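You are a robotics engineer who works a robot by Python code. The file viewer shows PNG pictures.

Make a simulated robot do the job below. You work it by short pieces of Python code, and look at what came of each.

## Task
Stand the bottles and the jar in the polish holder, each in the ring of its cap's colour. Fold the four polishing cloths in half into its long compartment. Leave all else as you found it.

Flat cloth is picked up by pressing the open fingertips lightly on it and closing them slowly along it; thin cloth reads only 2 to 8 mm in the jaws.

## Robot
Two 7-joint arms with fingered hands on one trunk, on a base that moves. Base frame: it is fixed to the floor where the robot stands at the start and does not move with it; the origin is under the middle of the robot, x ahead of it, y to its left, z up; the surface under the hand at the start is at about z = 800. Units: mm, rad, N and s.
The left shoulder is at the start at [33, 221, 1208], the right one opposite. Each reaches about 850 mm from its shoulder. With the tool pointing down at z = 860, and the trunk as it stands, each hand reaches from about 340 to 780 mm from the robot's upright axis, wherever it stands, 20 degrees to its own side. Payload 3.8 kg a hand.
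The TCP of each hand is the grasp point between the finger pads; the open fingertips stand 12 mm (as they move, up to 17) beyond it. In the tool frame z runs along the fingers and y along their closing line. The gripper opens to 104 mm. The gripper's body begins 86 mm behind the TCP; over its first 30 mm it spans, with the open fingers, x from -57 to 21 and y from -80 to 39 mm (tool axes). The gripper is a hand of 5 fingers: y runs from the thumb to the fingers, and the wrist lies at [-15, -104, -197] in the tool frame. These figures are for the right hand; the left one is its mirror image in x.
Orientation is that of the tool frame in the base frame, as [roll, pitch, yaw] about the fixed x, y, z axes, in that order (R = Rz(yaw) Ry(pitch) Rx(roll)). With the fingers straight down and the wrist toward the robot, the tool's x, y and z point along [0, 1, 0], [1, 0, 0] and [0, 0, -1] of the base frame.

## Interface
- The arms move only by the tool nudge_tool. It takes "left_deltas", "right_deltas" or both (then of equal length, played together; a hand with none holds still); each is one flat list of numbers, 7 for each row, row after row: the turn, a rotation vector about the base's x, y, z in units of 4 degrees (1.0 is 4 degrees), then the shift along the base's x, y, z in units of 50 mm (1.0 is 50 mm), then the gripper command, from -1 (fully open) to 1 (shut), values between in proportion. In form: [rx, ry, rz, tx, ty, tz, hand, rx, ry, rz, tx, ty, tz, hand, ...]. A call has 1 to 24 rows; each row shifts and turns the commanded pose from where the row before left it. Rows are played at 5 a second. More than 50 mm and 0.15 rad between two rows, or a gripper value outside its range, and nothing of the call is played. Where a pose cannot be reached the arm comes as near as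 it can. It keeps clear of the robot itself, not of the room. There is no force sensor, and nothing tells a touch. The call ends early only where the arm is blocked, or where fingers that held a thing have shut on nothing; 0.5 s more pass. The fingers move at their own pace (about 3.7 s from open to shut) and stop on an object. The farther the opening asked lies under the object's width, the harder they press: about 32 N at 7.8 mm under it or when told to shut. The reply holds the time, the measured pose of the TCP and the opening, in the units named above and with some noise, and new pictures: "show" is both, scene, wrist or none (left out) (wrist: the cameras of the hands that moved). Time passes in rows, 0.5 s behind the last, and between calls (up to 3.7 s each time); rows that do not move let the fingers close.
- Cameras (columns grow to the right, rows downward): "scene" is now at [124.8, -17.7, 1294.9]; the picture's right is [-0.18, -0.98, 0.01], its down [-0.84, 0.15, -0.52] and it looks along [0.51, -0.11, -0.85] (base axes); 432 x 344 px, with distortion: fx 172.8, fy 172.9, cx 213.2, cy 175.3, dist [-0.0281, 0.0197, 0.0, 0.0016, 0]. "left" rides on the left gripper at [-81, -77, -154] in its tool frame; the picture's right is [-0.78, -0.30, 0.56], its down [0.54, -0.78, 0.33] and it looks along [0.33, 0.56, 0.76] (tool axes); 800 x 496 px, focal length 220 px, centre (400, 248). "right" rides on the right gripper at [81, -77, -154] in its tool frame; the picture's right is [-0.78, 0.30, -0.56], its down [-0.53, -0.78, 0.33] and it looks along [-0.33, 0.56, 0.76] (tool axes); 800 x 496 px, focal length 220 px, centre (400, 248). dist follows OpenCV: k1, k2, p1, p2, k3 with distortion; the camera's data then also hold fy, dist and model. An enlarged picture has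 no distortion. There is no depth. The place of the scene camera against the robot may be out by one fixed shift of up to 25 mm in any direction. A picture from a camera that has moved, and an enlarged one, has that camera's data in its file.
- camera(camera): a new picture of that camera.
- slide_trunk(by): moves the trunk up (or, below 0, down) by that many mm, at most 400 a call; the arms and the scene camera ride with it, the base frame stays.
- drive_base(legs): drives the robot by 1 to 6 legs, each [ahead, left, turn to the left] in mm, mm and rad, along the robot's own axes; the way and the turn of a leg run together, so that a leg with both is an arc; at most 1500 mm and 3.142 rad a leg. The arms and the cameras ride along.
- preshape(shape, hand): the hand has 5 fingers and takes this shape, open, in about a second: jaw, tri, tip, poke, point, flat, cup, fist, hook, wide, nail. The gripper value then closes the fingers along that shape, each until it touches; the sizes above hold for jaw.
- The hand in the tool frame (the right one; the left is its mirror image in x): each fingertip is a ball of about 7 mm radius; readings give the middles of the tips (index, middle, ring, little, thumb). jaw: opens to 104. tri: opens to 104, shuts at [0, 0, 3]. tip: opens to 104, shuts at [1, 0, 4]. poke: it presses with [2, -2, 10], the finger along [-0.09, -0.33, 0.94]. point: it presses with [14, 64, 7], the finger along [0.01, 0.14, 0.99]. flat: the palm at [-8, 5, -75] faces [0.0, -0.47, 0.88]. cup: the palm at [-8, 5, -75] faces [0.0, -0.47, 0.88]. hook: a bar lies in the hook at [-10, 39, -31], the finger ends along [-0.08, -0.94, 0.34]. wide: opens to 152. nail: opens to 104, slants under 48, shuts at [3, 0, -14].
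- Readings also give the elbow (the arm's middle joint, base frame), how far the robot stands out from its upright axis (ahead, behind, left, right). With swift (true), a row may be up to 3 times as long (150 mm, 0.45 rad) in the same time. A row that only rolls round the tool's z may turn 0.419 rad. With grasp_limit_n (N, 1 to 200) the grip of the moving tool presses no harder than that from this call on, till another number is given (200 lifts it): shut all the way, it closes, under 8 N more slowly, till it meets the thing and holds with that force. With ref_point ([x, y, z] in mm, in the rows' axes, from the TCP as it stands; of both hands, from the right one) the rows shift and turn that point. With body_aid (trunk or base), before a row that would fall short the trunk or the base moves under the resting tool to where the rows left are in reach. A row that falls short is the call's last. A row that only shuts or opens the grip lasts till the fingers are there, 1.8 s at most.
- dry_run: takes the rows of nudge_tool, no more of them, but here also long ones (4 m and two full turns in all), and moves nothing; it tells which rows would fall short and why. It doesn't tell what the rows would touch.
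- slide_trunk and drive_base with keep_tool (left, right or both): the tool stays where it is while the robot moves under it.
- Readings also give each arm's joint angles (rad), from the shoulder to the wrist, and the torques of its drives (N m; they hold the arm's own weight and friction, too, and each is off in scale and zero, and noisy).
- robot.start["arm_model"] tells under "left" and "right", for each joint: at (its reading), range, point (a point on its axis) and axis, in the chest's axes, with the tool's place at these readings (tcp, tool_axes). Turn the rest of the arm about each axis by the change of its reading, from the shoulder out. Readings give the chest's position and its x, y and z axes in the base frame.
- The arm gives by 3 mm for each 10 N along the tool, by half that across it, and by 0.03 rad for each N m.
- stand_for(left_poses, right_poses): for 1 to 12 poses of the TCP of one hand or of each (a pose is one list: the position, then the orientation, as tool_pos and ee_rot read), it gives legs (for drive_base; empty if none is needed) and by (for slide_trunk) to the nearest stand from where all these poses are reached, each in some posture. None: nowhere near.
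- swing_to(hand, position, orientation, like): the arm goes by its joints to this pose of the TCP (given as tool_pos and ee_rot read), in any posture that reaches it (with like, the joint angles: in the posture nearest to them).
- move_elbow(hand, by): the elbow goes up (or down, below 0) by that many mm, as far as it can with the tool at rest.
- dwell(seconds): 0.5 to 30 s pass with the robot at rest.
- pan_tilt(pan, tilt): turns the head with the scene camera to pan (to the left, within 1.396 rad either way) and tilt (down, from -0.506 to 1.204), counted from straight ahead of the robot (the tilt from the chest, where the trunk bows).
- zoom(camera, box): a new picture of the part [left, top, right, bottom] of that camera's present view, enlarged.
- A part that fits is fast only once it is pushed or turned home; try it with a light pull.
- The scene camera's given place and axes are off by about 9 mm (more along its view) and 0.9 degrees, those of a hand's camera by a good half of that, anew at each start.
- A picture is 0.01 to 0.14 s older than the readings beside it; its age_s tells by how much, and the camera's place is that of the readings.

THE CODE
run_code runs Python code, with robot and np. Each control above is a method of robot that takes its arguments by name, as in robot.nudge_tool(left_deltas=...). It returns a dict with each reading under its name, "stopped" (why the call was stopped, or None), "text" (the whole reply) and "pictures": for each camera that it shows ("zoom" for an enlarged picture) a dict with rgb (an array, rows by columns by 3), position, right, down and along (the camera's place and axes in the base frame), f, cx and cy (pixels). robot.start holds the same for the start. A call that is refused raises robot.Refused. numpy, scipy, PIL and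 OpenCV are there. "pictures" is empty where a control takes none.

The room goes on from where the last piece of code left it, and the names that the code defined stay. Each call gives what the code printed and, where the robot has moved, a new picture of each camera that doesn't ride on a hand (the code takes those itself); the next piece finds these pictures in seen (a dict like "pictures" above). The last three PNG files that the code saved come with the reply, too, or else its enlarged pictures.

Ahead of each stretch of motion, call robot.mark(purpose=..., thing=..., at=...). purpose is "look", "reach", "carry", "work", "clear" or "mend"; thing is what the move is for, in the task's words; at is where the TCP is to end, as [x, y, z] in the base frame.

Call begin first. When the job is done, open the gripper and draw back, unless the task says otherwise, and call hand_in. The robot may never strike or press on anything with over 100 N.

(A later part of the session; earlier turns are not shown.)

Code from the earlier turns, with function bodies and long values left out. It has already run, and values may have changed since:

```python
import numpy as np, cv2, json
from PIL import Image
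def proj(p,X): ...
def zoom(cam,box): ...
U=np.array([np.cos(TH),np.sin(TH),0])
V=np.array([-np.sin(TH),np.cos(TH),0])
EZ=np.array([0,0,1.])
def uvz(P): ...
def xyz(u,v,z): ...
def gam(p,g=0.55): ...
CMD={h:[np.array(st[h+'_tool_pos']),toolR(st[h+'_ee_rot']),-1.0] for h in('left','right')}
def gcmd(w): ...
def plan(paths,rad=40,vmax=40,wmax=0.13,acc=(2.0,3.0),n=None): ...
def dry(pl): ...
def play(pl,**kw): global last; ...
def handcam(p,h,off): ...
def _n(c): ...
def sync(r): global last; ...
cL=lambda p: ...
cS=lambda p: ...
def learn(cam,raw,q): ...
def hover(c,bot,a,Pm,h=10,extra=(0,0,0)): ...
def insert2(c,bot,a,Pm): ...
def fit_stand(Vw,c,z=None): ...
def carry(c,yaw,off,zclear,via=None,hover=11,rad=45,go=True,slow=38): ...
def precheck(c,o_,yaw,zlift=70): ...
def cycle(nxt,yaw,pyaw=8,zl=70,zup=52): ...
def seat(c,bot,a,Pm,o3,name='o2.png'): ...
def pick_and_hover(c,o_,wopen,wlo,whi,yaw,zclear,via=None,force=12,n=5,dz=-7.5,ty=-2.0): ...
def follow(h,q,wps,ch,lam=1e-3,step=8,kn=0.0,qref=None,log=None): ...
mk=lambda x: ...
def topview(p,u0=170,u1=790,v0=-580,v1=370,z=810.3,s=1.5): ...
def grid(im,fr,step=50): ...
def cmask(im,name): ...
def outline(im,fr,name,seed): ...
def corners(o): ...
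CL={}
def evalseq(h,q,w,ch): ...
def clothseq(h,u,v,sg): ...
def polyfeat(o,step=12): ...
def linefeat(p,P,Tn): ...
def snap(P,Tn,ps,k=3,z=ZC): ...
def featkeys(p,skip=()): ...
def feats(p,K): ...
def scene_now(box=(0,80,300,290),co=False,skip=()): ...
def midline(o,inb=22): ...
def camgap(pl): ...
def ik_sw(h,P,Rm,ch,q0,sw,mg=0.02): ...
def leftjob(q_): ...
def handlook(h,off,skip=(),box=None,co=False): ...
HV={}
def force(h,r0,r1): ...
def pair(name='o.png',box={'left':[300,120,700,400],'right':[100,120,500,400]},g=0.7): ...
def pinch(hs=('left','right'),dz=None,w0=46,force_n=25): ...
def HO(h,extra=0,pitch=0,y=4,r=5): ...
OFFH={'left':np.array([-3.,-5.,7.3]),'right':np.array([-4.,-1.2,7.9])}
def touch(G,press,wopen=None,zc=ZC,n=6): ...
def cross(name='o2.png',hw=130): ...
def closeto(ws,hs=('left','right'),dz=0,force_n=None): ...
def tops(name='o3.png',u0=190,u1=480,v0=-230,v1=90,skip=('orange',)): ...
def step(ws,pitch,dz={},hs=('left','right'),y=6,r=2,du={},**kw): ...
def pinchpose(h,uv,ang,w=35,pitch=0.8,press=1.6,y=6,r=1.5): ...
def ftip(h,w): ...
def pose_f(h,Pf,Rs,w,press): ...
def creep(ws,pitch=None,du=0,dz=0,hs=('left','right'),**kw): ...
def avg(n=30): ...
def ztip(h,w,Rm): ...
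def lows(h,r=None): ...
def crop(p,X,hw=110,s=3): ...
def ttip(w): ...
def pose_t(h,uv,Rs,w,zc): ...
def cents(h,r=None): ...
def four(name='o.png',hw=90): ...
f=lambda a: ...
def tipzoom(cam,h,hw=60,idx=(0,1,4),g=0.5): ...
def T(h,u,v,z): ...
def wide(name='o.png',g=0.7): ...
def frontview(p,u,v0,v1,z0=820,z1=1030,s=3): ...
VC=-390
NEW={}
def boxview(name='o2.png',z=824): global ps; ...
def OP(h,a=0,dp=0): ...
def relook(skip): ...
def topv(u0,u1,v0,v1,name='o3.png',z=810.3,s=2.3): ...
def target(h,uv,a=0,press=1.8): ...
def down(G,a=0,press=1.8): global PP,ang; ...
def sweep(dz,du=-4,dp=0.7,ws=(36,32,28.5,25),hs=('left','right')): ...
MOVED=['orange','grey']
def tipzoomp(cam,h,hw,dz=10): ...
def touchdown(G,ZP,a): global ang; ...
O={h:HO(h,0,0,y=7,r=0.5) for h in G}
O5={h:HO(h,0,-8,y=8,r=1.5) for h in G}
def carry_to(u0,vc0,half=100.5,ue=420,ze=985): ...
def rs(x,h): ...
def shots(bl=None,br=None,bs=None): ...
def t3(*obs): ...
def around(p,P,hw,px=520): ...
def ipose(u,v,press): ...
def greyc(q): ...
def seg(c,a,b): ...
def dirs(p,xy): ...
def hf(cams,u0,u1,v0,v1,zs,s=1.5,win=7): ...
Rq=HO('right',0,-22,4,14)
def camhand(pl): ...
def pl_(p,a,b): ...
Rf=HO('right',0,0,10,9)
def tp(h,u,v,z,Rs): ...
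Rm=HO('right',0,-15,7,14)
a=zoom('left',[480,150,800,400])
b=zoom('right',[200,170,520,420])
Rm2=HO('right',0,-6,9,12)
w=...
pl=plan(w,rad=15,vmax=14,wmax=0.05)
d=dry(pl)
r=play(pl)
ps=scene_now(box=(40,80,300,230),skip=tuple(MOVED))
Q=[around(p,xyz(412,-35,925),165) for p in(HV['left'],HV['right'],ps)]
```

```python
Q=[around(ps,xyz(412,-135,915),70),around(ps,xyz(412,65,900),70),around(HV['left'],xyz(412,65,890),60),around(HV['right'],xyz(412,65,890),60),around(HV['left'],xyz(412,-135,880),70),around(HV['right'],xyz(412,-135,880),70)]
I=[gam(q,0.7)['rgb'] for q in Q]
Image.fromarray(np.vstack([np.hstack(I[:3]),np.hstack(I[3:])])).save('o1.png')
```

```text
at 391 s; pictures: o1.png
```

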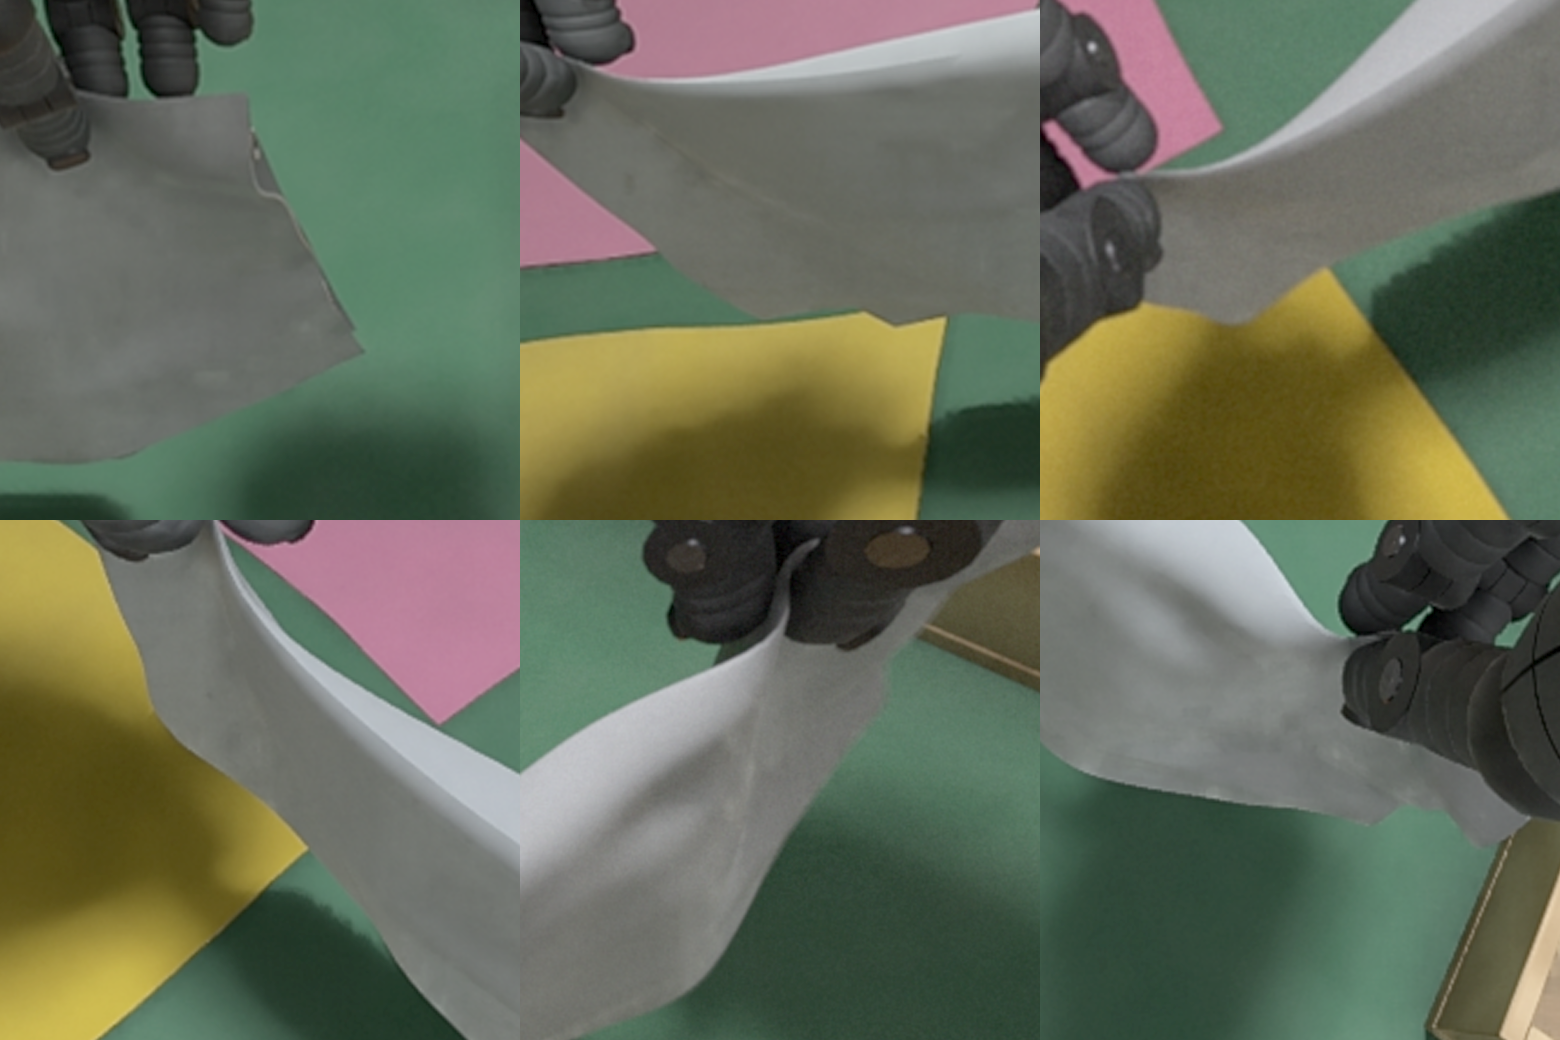

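```python
def zat(cam,P,hw):
    p=robot.camera(camera=cam)['pictures'][cam];pp=cS(p) if cam=='scene' else handcam(p,cam,NEW[cam]);c=proj(pp,P)[0]
    s=hw*pp['f']/((P-np.array(pp['position']))@np.array(pp['along']));H,W=p['rgb'].shape[:2];a=W/H
    b=[int(max(0,c[0]-s*a)),int(max(0,c[1]-s)),int(min(W,c[0]+s*a)),int(min(H,c[1]+s))];q=zoom(cam,b)
    return cS(q) if cam=='scene' else handcam(q,cam,NEW[cam])
Z3=[zat(c,xyz(410,65,885),45) for c in('left','right','scene')]
def stretch(im): 
    g=im.astype(float);return np.clip((g-45)*2.4,0,255).astype(np.uint8)
Image.fromarray(np.vstack([stretch(Z3[0]['rgb']),stretch(Z3[1]['rgb'])])).save('o1.png');Image.fromarray(stretch(rs(Z3[2]['rgb'],600))).save('o2.png')
```

```text
at 391 s; pictures: o1.png, o2.png
```

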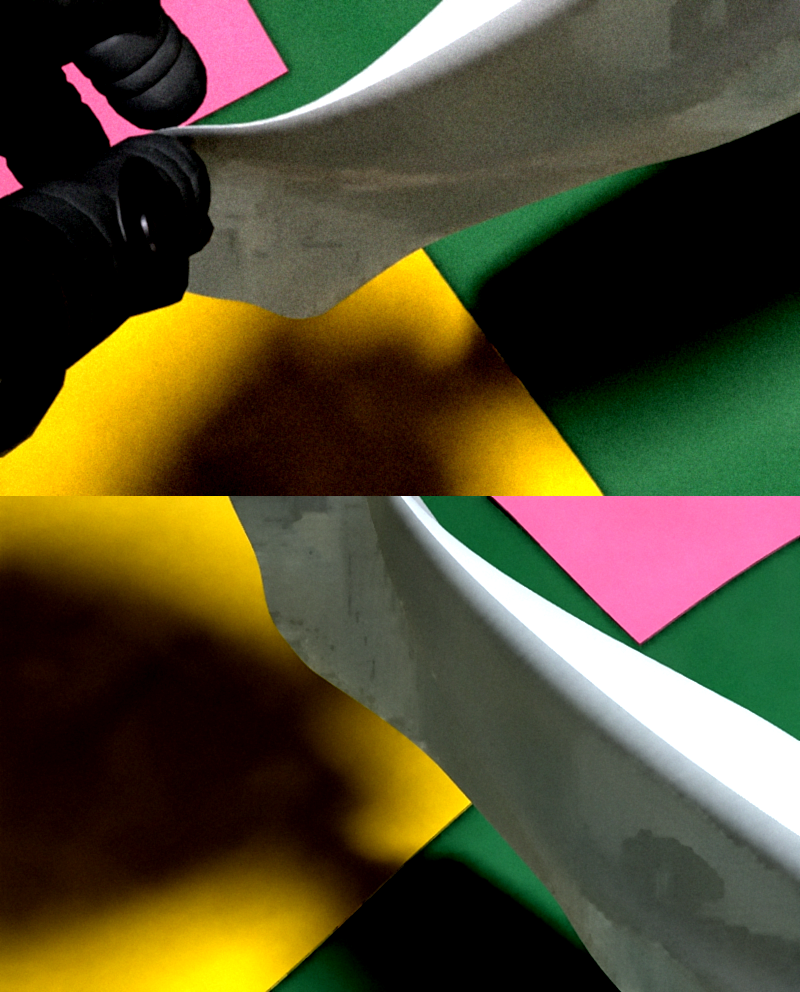

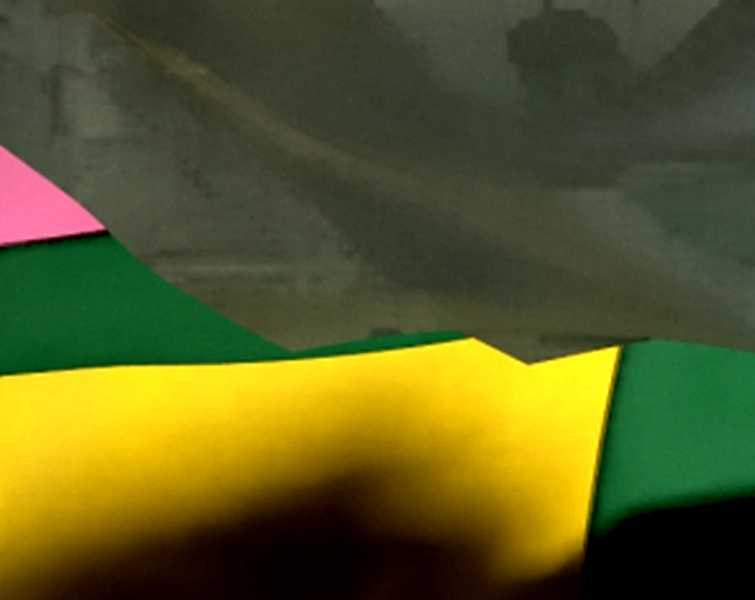

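```python
OFFH['left']=np.array([-5.1,-6.3,6.]);OFFH['right']=np.array([-5.,-5.5,4.])
A0={h:CMD[h][0].copy() for h in('left','right')}
OFFH['left']=np.array([-5.2,0.,6.]);OFFH['right']=np.array([-7.2,2.,4.5])
RH={'left':O['left'],'right':Rf};DV={'left':91,'right':-81}
def both(u,vc,z,g=1.0,R_=None): return {h:(tp(h,u,vc+DV[h],z,(R_ or RH)[h]),(R_ or RH)[h],g) for h in('left','right')}
def path(*ws): return {h:[x[h] for x in ws] for h in('left','right')}
w=path({h:(A0[h]+[0,0,24]-40*V,RH[h],1.0) for h in A0},both(424,VC+25,1012),both(426,VC,1000))
pl=plan(w,rad=25,vmax=22)
gap=lambda pl:[int(np.linalg.norm(a[0]+a[1]@[0,0,4]-b[0]-b[1]@[0,0,4])) for a,b in zip(pl['left'],pl['right'])]
print(camgap(pl),gap(pl));d=dry(pl);print(d)
if 'every row' in d:
    robot.mark(purpose="carry",thing="grey polishing cloth",at=[float(x) for x in w['right'][-1][0]])
    r=play(pl);print(r['right_fingertips'],r['left_fingertips'])
    if r['stopped']: sync(r)
    relook(tuple(MOVED))
    ps=scene_now(box=(120,60,330,230),skip=tuple(MOVED))
    Q=[around(p,xyz(430,VC,900),175) for p in(HV['left'],HV['right'],ps)]
    Image.fromarray(np.hstack([q['rgb'] for q in Q])).save('o1.png')
```

```text
[59, 59, 59, 59, 59, 59, 59, 59, 59, 60, 60, 60, 60, 60, 60, 60, 60, 60, 60, 60] [174, 174, 174, 174, 174, 174, 174, 174, 174, 174, 174, 174, 174, 174, 174, 174, 174, 174, 174, 174]
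every row is in reach
left fingertips at the last pose, as now bent (base frame): [[466.0, -261.0, 993.0], [464.0, -244.0, 993.0], [461.0, -227.0, 997.0], [463.0, -212.0, 1009.0], [451.0, -255.0, 995.0]]
right fingertips at the last pose, as now bent (base frame): [[478.0, -421.0, 997.0], [483.0, -438.0, 993.0], [485.0, -456.0, 994.0], [491.0, -472.0, 1005.0], [468.0, -431.0, 996.0]]
left [459.4, -255.3, 997.5] err [ 0.5 -0.4 -0.5] [-0.1 -0.2 -0.1] open 2.4 elbow [262.9, 76.0, 1140.9] q [1.396, 0.361, -1.361, 1.881, 0.747, -1.576, 1.292] tq [11.25, -1.49, 5.75, -0.27, -1.3, 0.37, 0.14]
right [478.1, -429.0, 999.4] err [-0.2 -0.3 -0.1] [ 0.  -0.1 -0.1] open 0.0 elbow [159.0, -735.9, 1190.0] q [1.391, 1.356, -1.337, 2.147, 1.211, -0.979, 0.756] tq [7.79, 2.27, 7.9, 0.79, -0.31, 0.4, 0.05]
t 396.1 stopped None chest [-20.5, -251.9, 1209.9] base [-11.7, -250.6, 0.103]
[[6.8, 3.2, 4.2], [-10.9, 2.7, 5.2], [-28.7, 0.0, 1.0], [-43.4, 1.0, -11.9], [-0.1, -10.0, 4.0]] [[-6.4, 6.9, 4.6], [10.9, 4.9, 4.4], [28.2, 0.7, 0.6], [43.3, 2.9, -12.1], [0.0, -8.1, 2.1]]
reg [-0.4  0.1  1.1] [ 0.08  0.16 -0.12] n 298 inl 287 med 0.4
true-told [-5.9  0.2  7. ] [ 0.08  0.16 -0.12]
left tcp [ 425.8 -299.1 1004.5] tips [[431.9, -306.4, 1000.0], [432.0, -289.0, 1000.0], [434.0, -256.4, 1016.1], [417.8, -298.2, 1002.4]]
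reg [-1.2  2.2 -0.6] [-0.45 -0.07  0.26] n 297 inl 297 med 0.25
true-told [-8.   3.4  4.2] [-0.45 -0.07  0.26]
right tcp [ 425.2 -470.4 1003.6] tips [[427.1, -462.6, 1000.6], [429.6, -479.8, 996.8], [433.9, -514.3, 1008.6], [415.3, -471.6, 999.7]]
reg [ 0.4 -0.7  1.4] [0.08 0.1  0.01] n 239 inl 239 med 0.24
at 396 s; pictures: scene, o1.png
```

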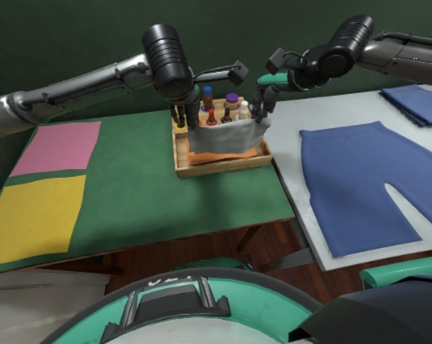

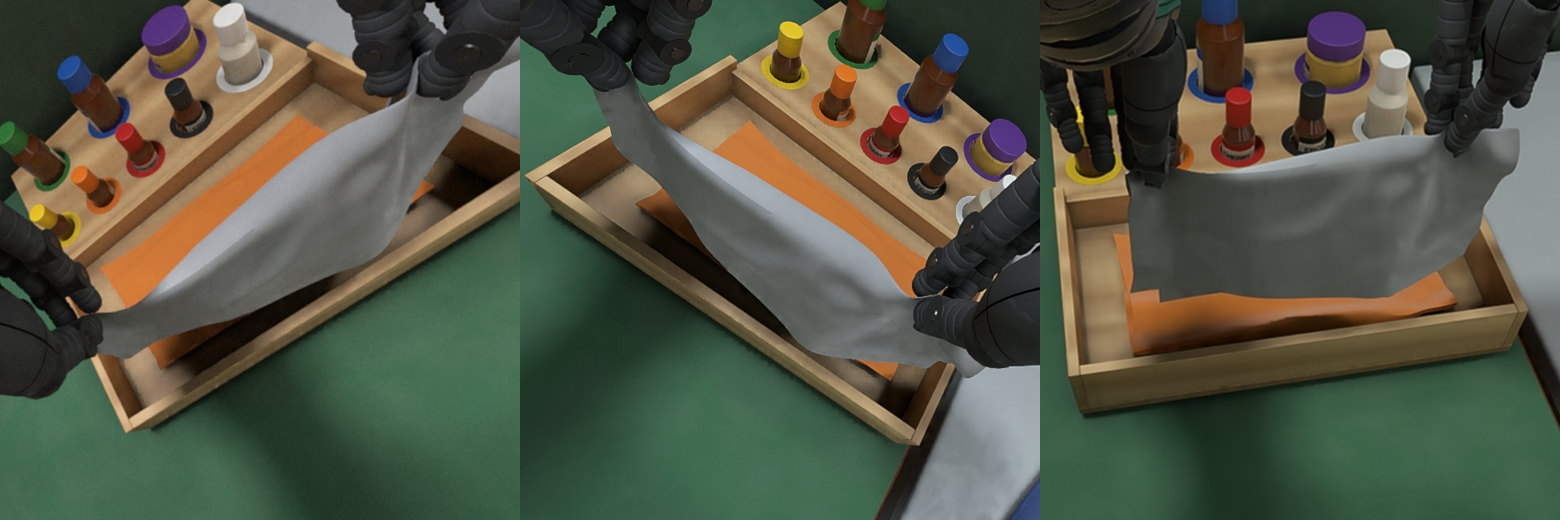

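```python
print('bulge',t3((Q[0],368,262),(Q[1],275,338),(Q[2],355,294)))
print('mid',t3((Q[0],262,312),(Q[1],190,258),(Q[2],200,294)))
print('left corner',t3((Q[0],122,358),(Q[1],105,160),(Q[2],93,292)))
print('right corner',t3((Q[1],405,366),(Q[2],437,240)))
Image.fromarray(np.hstack([frontview(p,425,-540,-240,z0=820,z1=1020,s=1.7) for p in(HV['left'],HV['right'],ps)])).save('o2.png')
print(O5 if 'O5' in globals() else None)
```

```text
bulge (array([ 390.9, -434.6,  904.9]), [3.6, 6.0, 9.5])
mid (array([ 405.3, -357. ,  899. ]), [12.5, 0.3, 12.3])
left corner (array([ 426.5, -273.4,  897.6]), [5.5, 1.7, 3.8])
right corner (array([ 429. , -515.2,  897.7]), [0.2, 0.2])
{'left': array([[ 0.03596213,  0.98949069, -0.14005322],
       [ 0.9990169 , -0.03923043, -0.02064481],
       [-0.0259222 , -0.1391731 , -0.98992873]]), 'right': array([[-0.2337193 ,  0.96197287, -0.14136297],
       [ 0.9719585 ,  0.23502989, -0.00759099],
       [ 0.0259222 , -0.1391731 , -0.98992873]])}
at 396 s; pictures: o2.png
```

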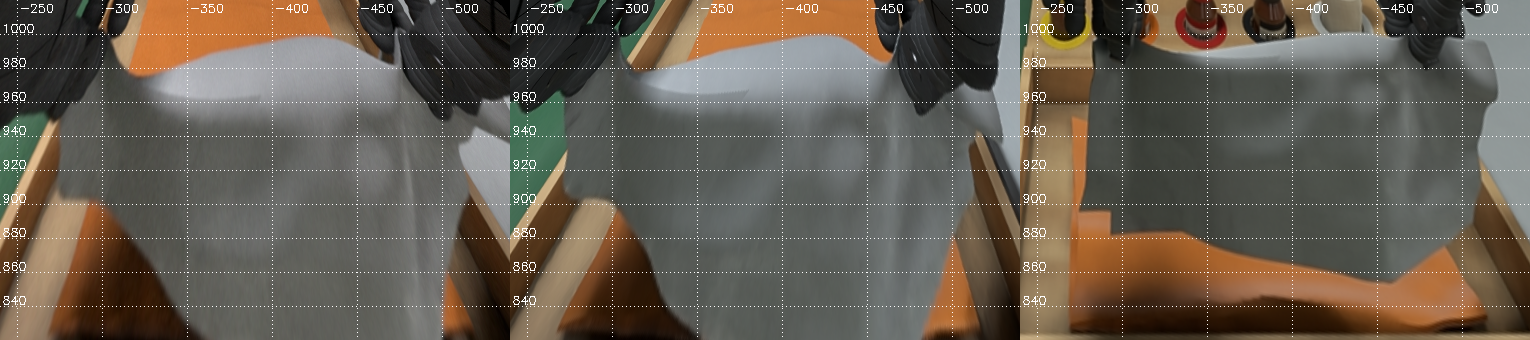

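```python
def sideview(p,v,u0,u1,z0,z1,s=3):
    zz,uu=np.meshgrid(np.arange(z1,z0,-1/s),np.arange(u0,u1,1/s),indexing='ij')
    X=uu[...,None]*U+v*V+zz[...,None]*EZ;uv=proj(p,X.reshape(-1,3)).reshape(*zz.shape,2).astype(np.float32)
    im=cv2.remap(gam(p,0.6)['rgb'],uv[...,0],uv[...,1],cv2.INTER_LINEAR)
    for z in range(800,z1,20):
        y=int((z1-z)*s)
        if 0<=y<im.shape[0]: im[y,::4]=255;cv2.putText(im,str(z),(2,y-2),0,0.4,(255,255,255),1)
    for u in range(200,800,20):
        x=int((u-u0)*s)
        if 0<=x<im.shape[1]: im[::4,x]=255;cv2.putText(im,str(u),(x+2,12),0,0.4,(255,255,255),1)
    return im
pr_=handcam(robot.camera(camera='right')['pictures']['right'],'right',NEW['right']);pl_2=handcam(robot.camera(camera='left')['pictures']['left'],'left',NEW['left'])
Image.fromarray(np.hstack([sideview(pr_,-306,350,520,970,1130),sideview(pl_2,-465,350,520,970,1130)])).save('o1.png')
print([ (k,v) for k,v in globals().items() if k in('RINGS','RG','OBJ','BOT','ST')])
```

```text
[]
at 396 s; pictures: o1.png
```

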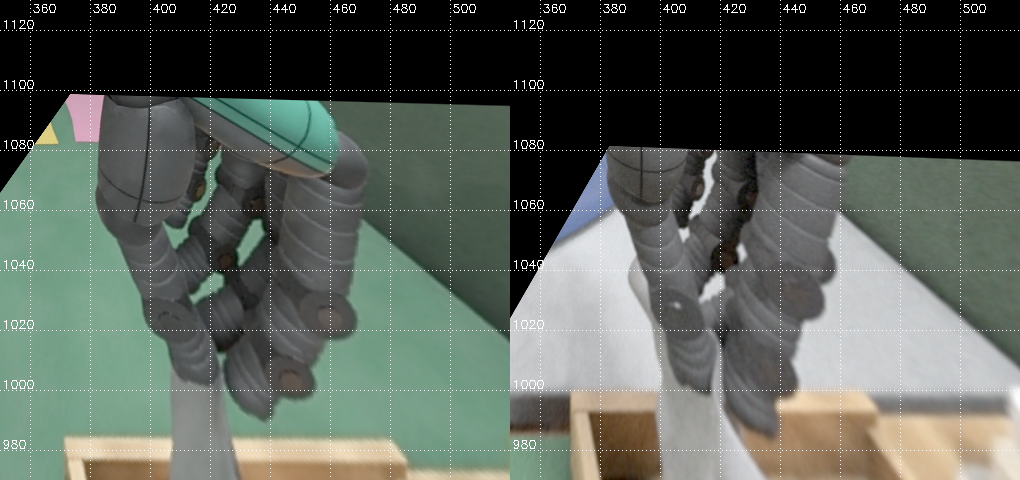

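```python
OFFH['left']=np.array([-5.7,0.,7.5]);OFFH['right']=np.array([-7.7,3.2,5.5])
DV={'left':92,'right':-80}
w=path(both(437,VC,985),both(436,VC,956),both(426,VC,938),both(440,VC,918),both(498,VC,872),both(531,VC,847))
pl=plan(w,rad=8,vmax=13)
print(camgap(pl),gap(pl));d=dry(pl);print(d)
if 'every row' in d:
    robot.mark(purpose="work",thing="grey polishing cloth",at=[float(x) for x in w['right'][-1][0]])
    r=play(pl)
    if r['stopped']: sync(r)
    relook(tuple(MOVED));boxview()
```

```text
[60, 60, 61, 61, 61, 61, 61, 61, 61, 61, 61, 61, 61, 61, 61, 61, 61, 61, 61] [174, 175, 175, 175, 175, 175, 175, 175, 175, 175, 175, 175, 175, 175, 175, 175, 175, 175, 175]
every row is in reach
left fingertips at the last pose, as now bent (base frame): [[571.0, -249.0, 839.0], [569.0, -232.0, 839.0], [566.0, -215.0, 842.0], [568.0, -200.0, 854.0], [556.0, -243.0, 841.0]]
right fingertips at the last pose, as now bent (base frame): [[583.0, -411.0, 843.0], [588.0, -428.0, 839.0], [590.0, -445.0, 840.0], [595.0, -461.0, 850.0], [573.0, -421.0, 841.0]]
left [564.2, -243.4, 842.2] err [ 0.4  0.1 -1.3] [-0.1 -0.1 -0.1] open 2.4 elbow [258.9, 32.0, 1092.1] q [1.237, 0.213, -1.499, 1.297, 0.602, -1.107, 1.147] tq [13.1, -1.36, 5.1, 1.41, -1.12, 0.52, 0.21]
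right [582.7, -418.7, 844.9] err [-0.4 -0.3 -0.6] [-0.1 -0.1 -0.1] open 0.0 elbow [237.7, -674.1, 1135.0] q [1.251, 0.974, -1.518, 1.557, 1.103, -0.654, 0.635] tq [10.8, 3.79, 8.15, 2.23, -0.26, 0.49, 0.11]
t 400.3 stopped None chest [-20.6, -251.9, 1210.2] base [-11.7, -250.6, 0.103]
reg [-1.4 -0.4  1.7] [ 0.04  0.17 -0.13] n 204 inl 202 med 0.26
true-told [-7.4 -0.5  9. ] [ 0.04  0.17 -0.13]
left tcp [ 529.7 -298.3  851.2] tips [[535.7, -305.5, 846.7], [535.9, -288.1, 846.7], [537.9, -255.5, 862.9], [521.6, -297.3, 849.1]]
reg [-1.7 -0.2  0.8] [-0.25 -0.01  0.38] n 201 inl 201 med 0.21
true-told [-9.2  2.9  6.5] [-0.25 -0.01  0.38]
right tcp [ 529.2 -471.   851.4] tips [[531.1, -463.2, 848.3], [533.5, -480.3, 844.6], [537.8, -514.9, 856.4], [519.2, -472.2, 847.4]]
reg [-0.5 -1.1 -0.6] [ 0.05 -0.06  0.09] n 196 inl 192 med 0.21
at 400 s; pictures: scene, o2.png
```

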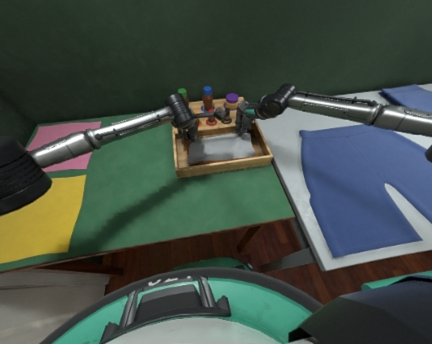

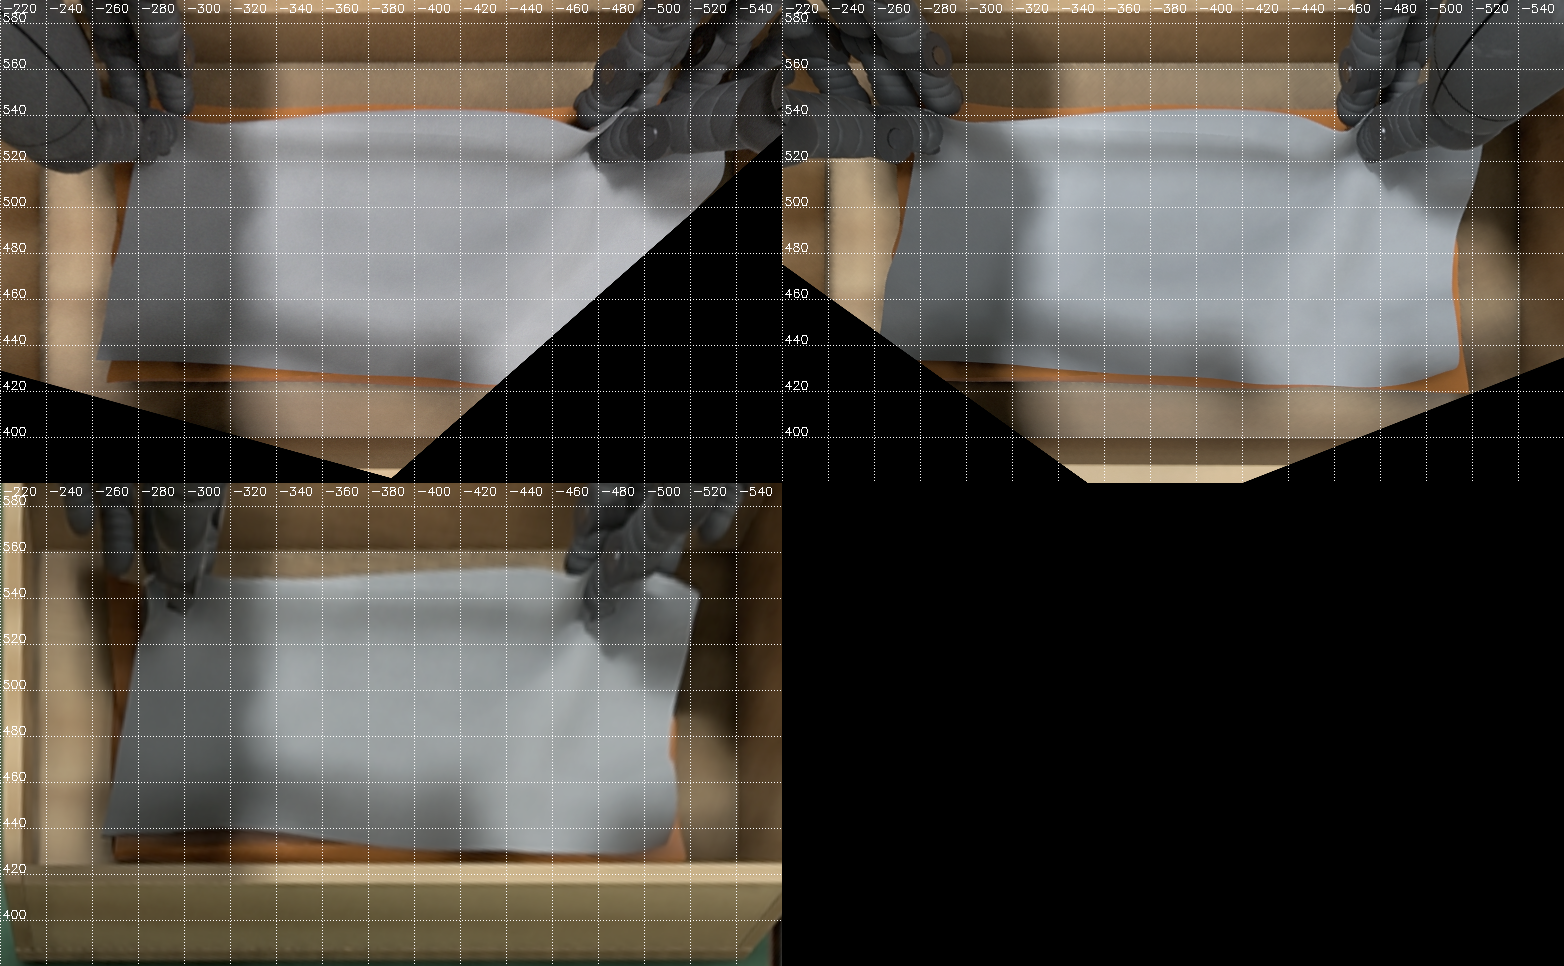

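```python
Z3=[zat('left',xyz(440,-290,830),40),zat('right',xyz(440,-495,830),40),zat('scene',xyz(440,-280,830),40),zat('scene',xyz(440,-495,830),40)]
Image.fromarray(np.vstack([np.hstack([gam(z_,0.7)['rgb'] for z_ in Z3[:2]]),np.hstack([cv2.resize(gam(z_,0.7)['rgb'],(800,630)) for z_ in Z3[2:]])])).save('o1.png')
```

```text
at 400 s; pictures: o1.png
```

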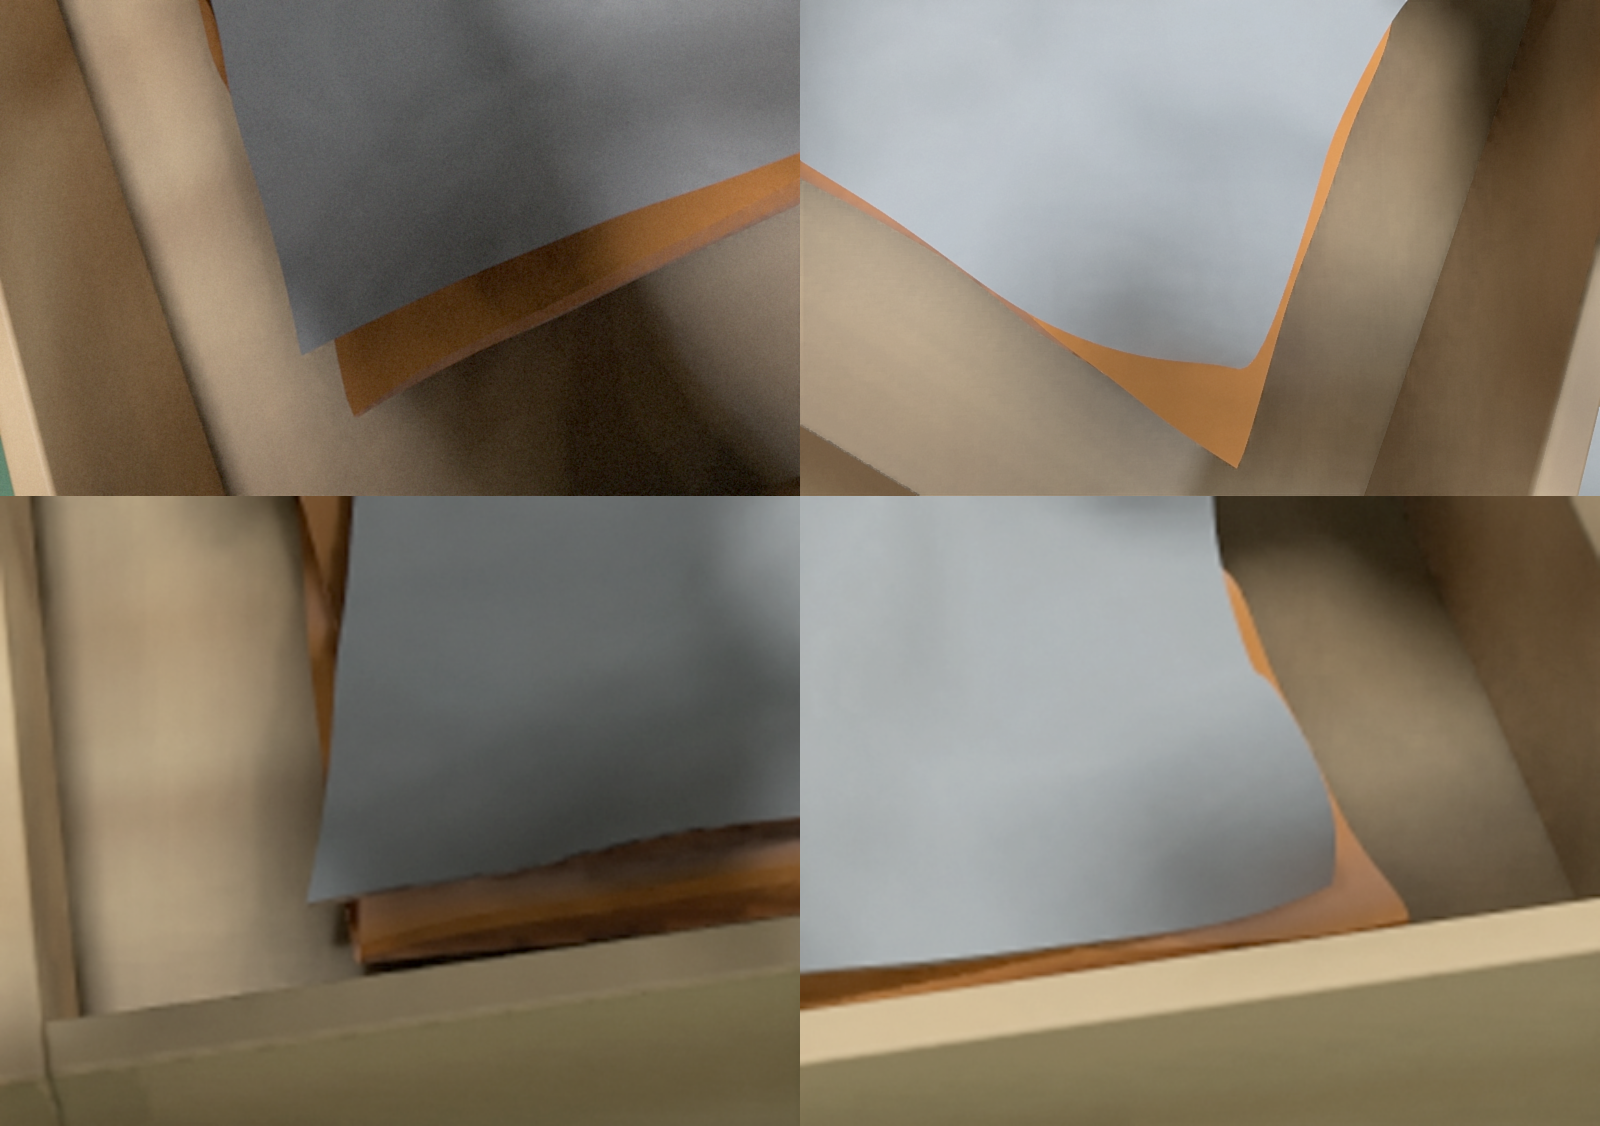

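```python
B0={h:CMD[h][0].copy() for h in('left','right')};g22=gcmd(24);fw={'left':1.0,'right':6.0}
seq={h:[(B0[h]+U*fw[h]*k,RH[h],1.0) for k in(0.3,0.7,1.0)]+
       [(B0[h]+U*(fw[h]-b*(1 if h=='right' else 0.6))+EZ*z_,RH[h],g22) for b,z_ in((0,0),(1,1),(3,3.5),(5,7),(6,12),(7,20),(8,32),(10,48),(13,64),(16,76),(18,82))] for h in B0}
robot.mark(purpose="clear",thing="grey polishing cloth",at=[float(x) for x in seq['right'][-1][0]])
r=play(seq)
if r['stopped']: sync(r)
relook(tuple(MOVED));boxview(z=830)
```

```text
left [554.6, -244.5, 924.4] err [ 0.6 -0.1 -1.1] [-0.1 -0.2 -0.1] open 25.2 elbow [267.0, 49.1, 1124.0] q [1.344, 0.265, -1.433, 1.459, 0.696, -1.271, 1.129] tq [13.68, -2.2, 5.49, 0.51, -1.05, 0.39, 0.11]
right [570.8, -420.3, 927.6] err [-0.4 -0.7  0.1] [ 0.  -0.1 -0.1] open 24.2 elbow [224.1, -693.0, 1162.0] q [1.347, 1.075, -1.44, 1.723, 1.178, -0.826, 0.632] tq [11.05, 2.37, 8.8, 1.06, -0.12, 0.41, 0.05]
t 404.7 stopped None chest [-20.7, -251.8, 1210.7] base [-11.7, -250.6, 0.103]
reg [-0.7  0.6  1. ] [-0.13  0.29 -0.14] n 237 inl 233 med 0.34
true-told [-7.  0.  8.] [-0.13  0.29 -0.14]
left tcp [ 520.5 -297.9  932.4] tips [[538.0, -306.4, 928.8], [540.7, -289.2, 928.2], [546.2, -259.3, 943.7], [500.6, -296.3, 928.9]]
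reg [-1.3 -0.1 -0.5] [-0.32 -0.01  0.43] n 243 inl 241 med 0.2
true-told [-8.7  2.8  5.2] [-0.32 -0.01  0.43]
right tcp [ 517.6 -471.5  932.8] tips [[535.6, -461.3, 929.9], [538.4, -478.0, 927.7], [547.5, -511.6, 937.5], [498.1, -475.4, 929.6]]
reg [ 0.1 -0.9  1. ] [0.03 0.06 0.07] n 263 inl 262 med 0.23
at 405 s; pictures: scene, o2.png
```

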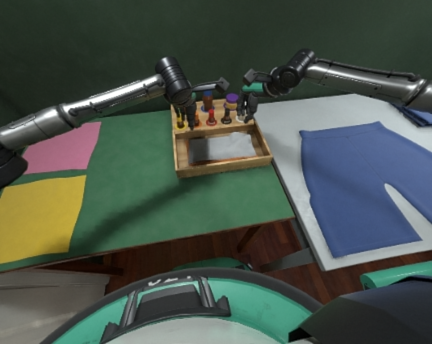

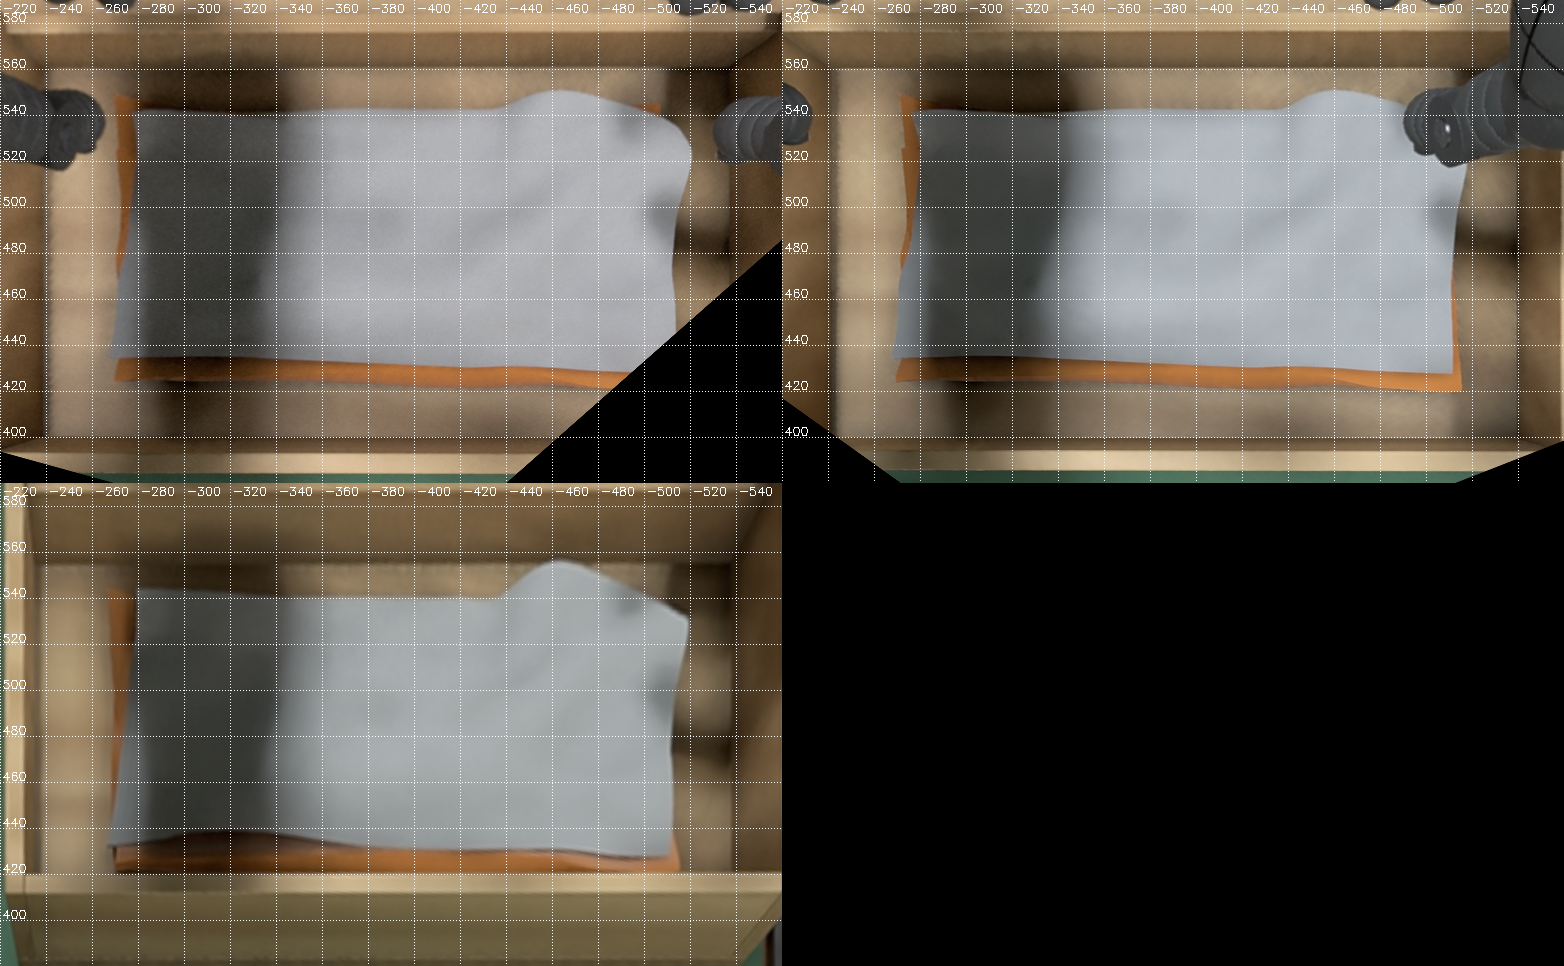

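```python
uu,vv,Z,Cq=hf([HV['left'],HV['right'],ps],415,560,-520,-260,np.arange(815,870,1.0),win=5,s=1)
for v in range(-275,-510,-25):
    j=np.argmin(abs(vv[0]-v));print(v,[ '%d%s'%(Z[np.argmin(abs(uu[:,0]-u)),j],'' if Cq[np.argmin(abs(uu[:,0]-u)),j]>0.7 else '?') for u in range(435,546,15)])
print({k:np.round(uvz(np.array(v)),0).tolist() for k,v in CL.items()} if isinstance(CL,dict) else CL)
a=zoom('scene',[185,130,257,172]);Image.fromarray(rs(gam(a,0.7)['rgb'],900)).save('z1.png')
```

```text
-275 ['829?', '831', '827', '825', '824', '822', '828', '833?']
-300 ['833', '832?', '844?', '837?', '827?', '825?', '837', '833']
-325 ['835', '838', '839', '828', '821', '815', '836', '833']
-350 ['833', '842', '839', '830', '830', '826', '828', '828']
-375 ['830', '845', '836', '834?', '829', '827', '827', '826']
-400 ['829', '861?', '853?', '828?', '825', '826', '830', '827']
-425 ['831', '837', '844', '840', '835', '831', '830', '826']
-450 ['830', '833', '842?', '840', '842', '839', '835', '839']
-475 ['831', '838', '835', '830', '834', '840?', '837', '837']
-500 ['828?', '833', '837', '833', '831', '834', '815?', '830?']
Traceback (most recent call last):
  File "code196", line 4, in <module>
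    print({k:np.round(uvz(np.array(v)),0).tolist() for k,v in CL.items()} if isinstance(CL,dict) else CL)
                      ~~~^^^^^^^^^^^^^
  File "code8", line 4, in uvz
    def uvz(P): P=np.array(P);return np.stack([P@U,P@V,P[...,2]],-1)
                                               ~^~
ValueError: matmul: Input operand 1 has a mismatch in its core dimension 0, with gufunc signature (n?,k),(k,m?)->(n?,m?) (size 3 is different from 2)
at 405 s; pictures: none, as the robot has not moved
```

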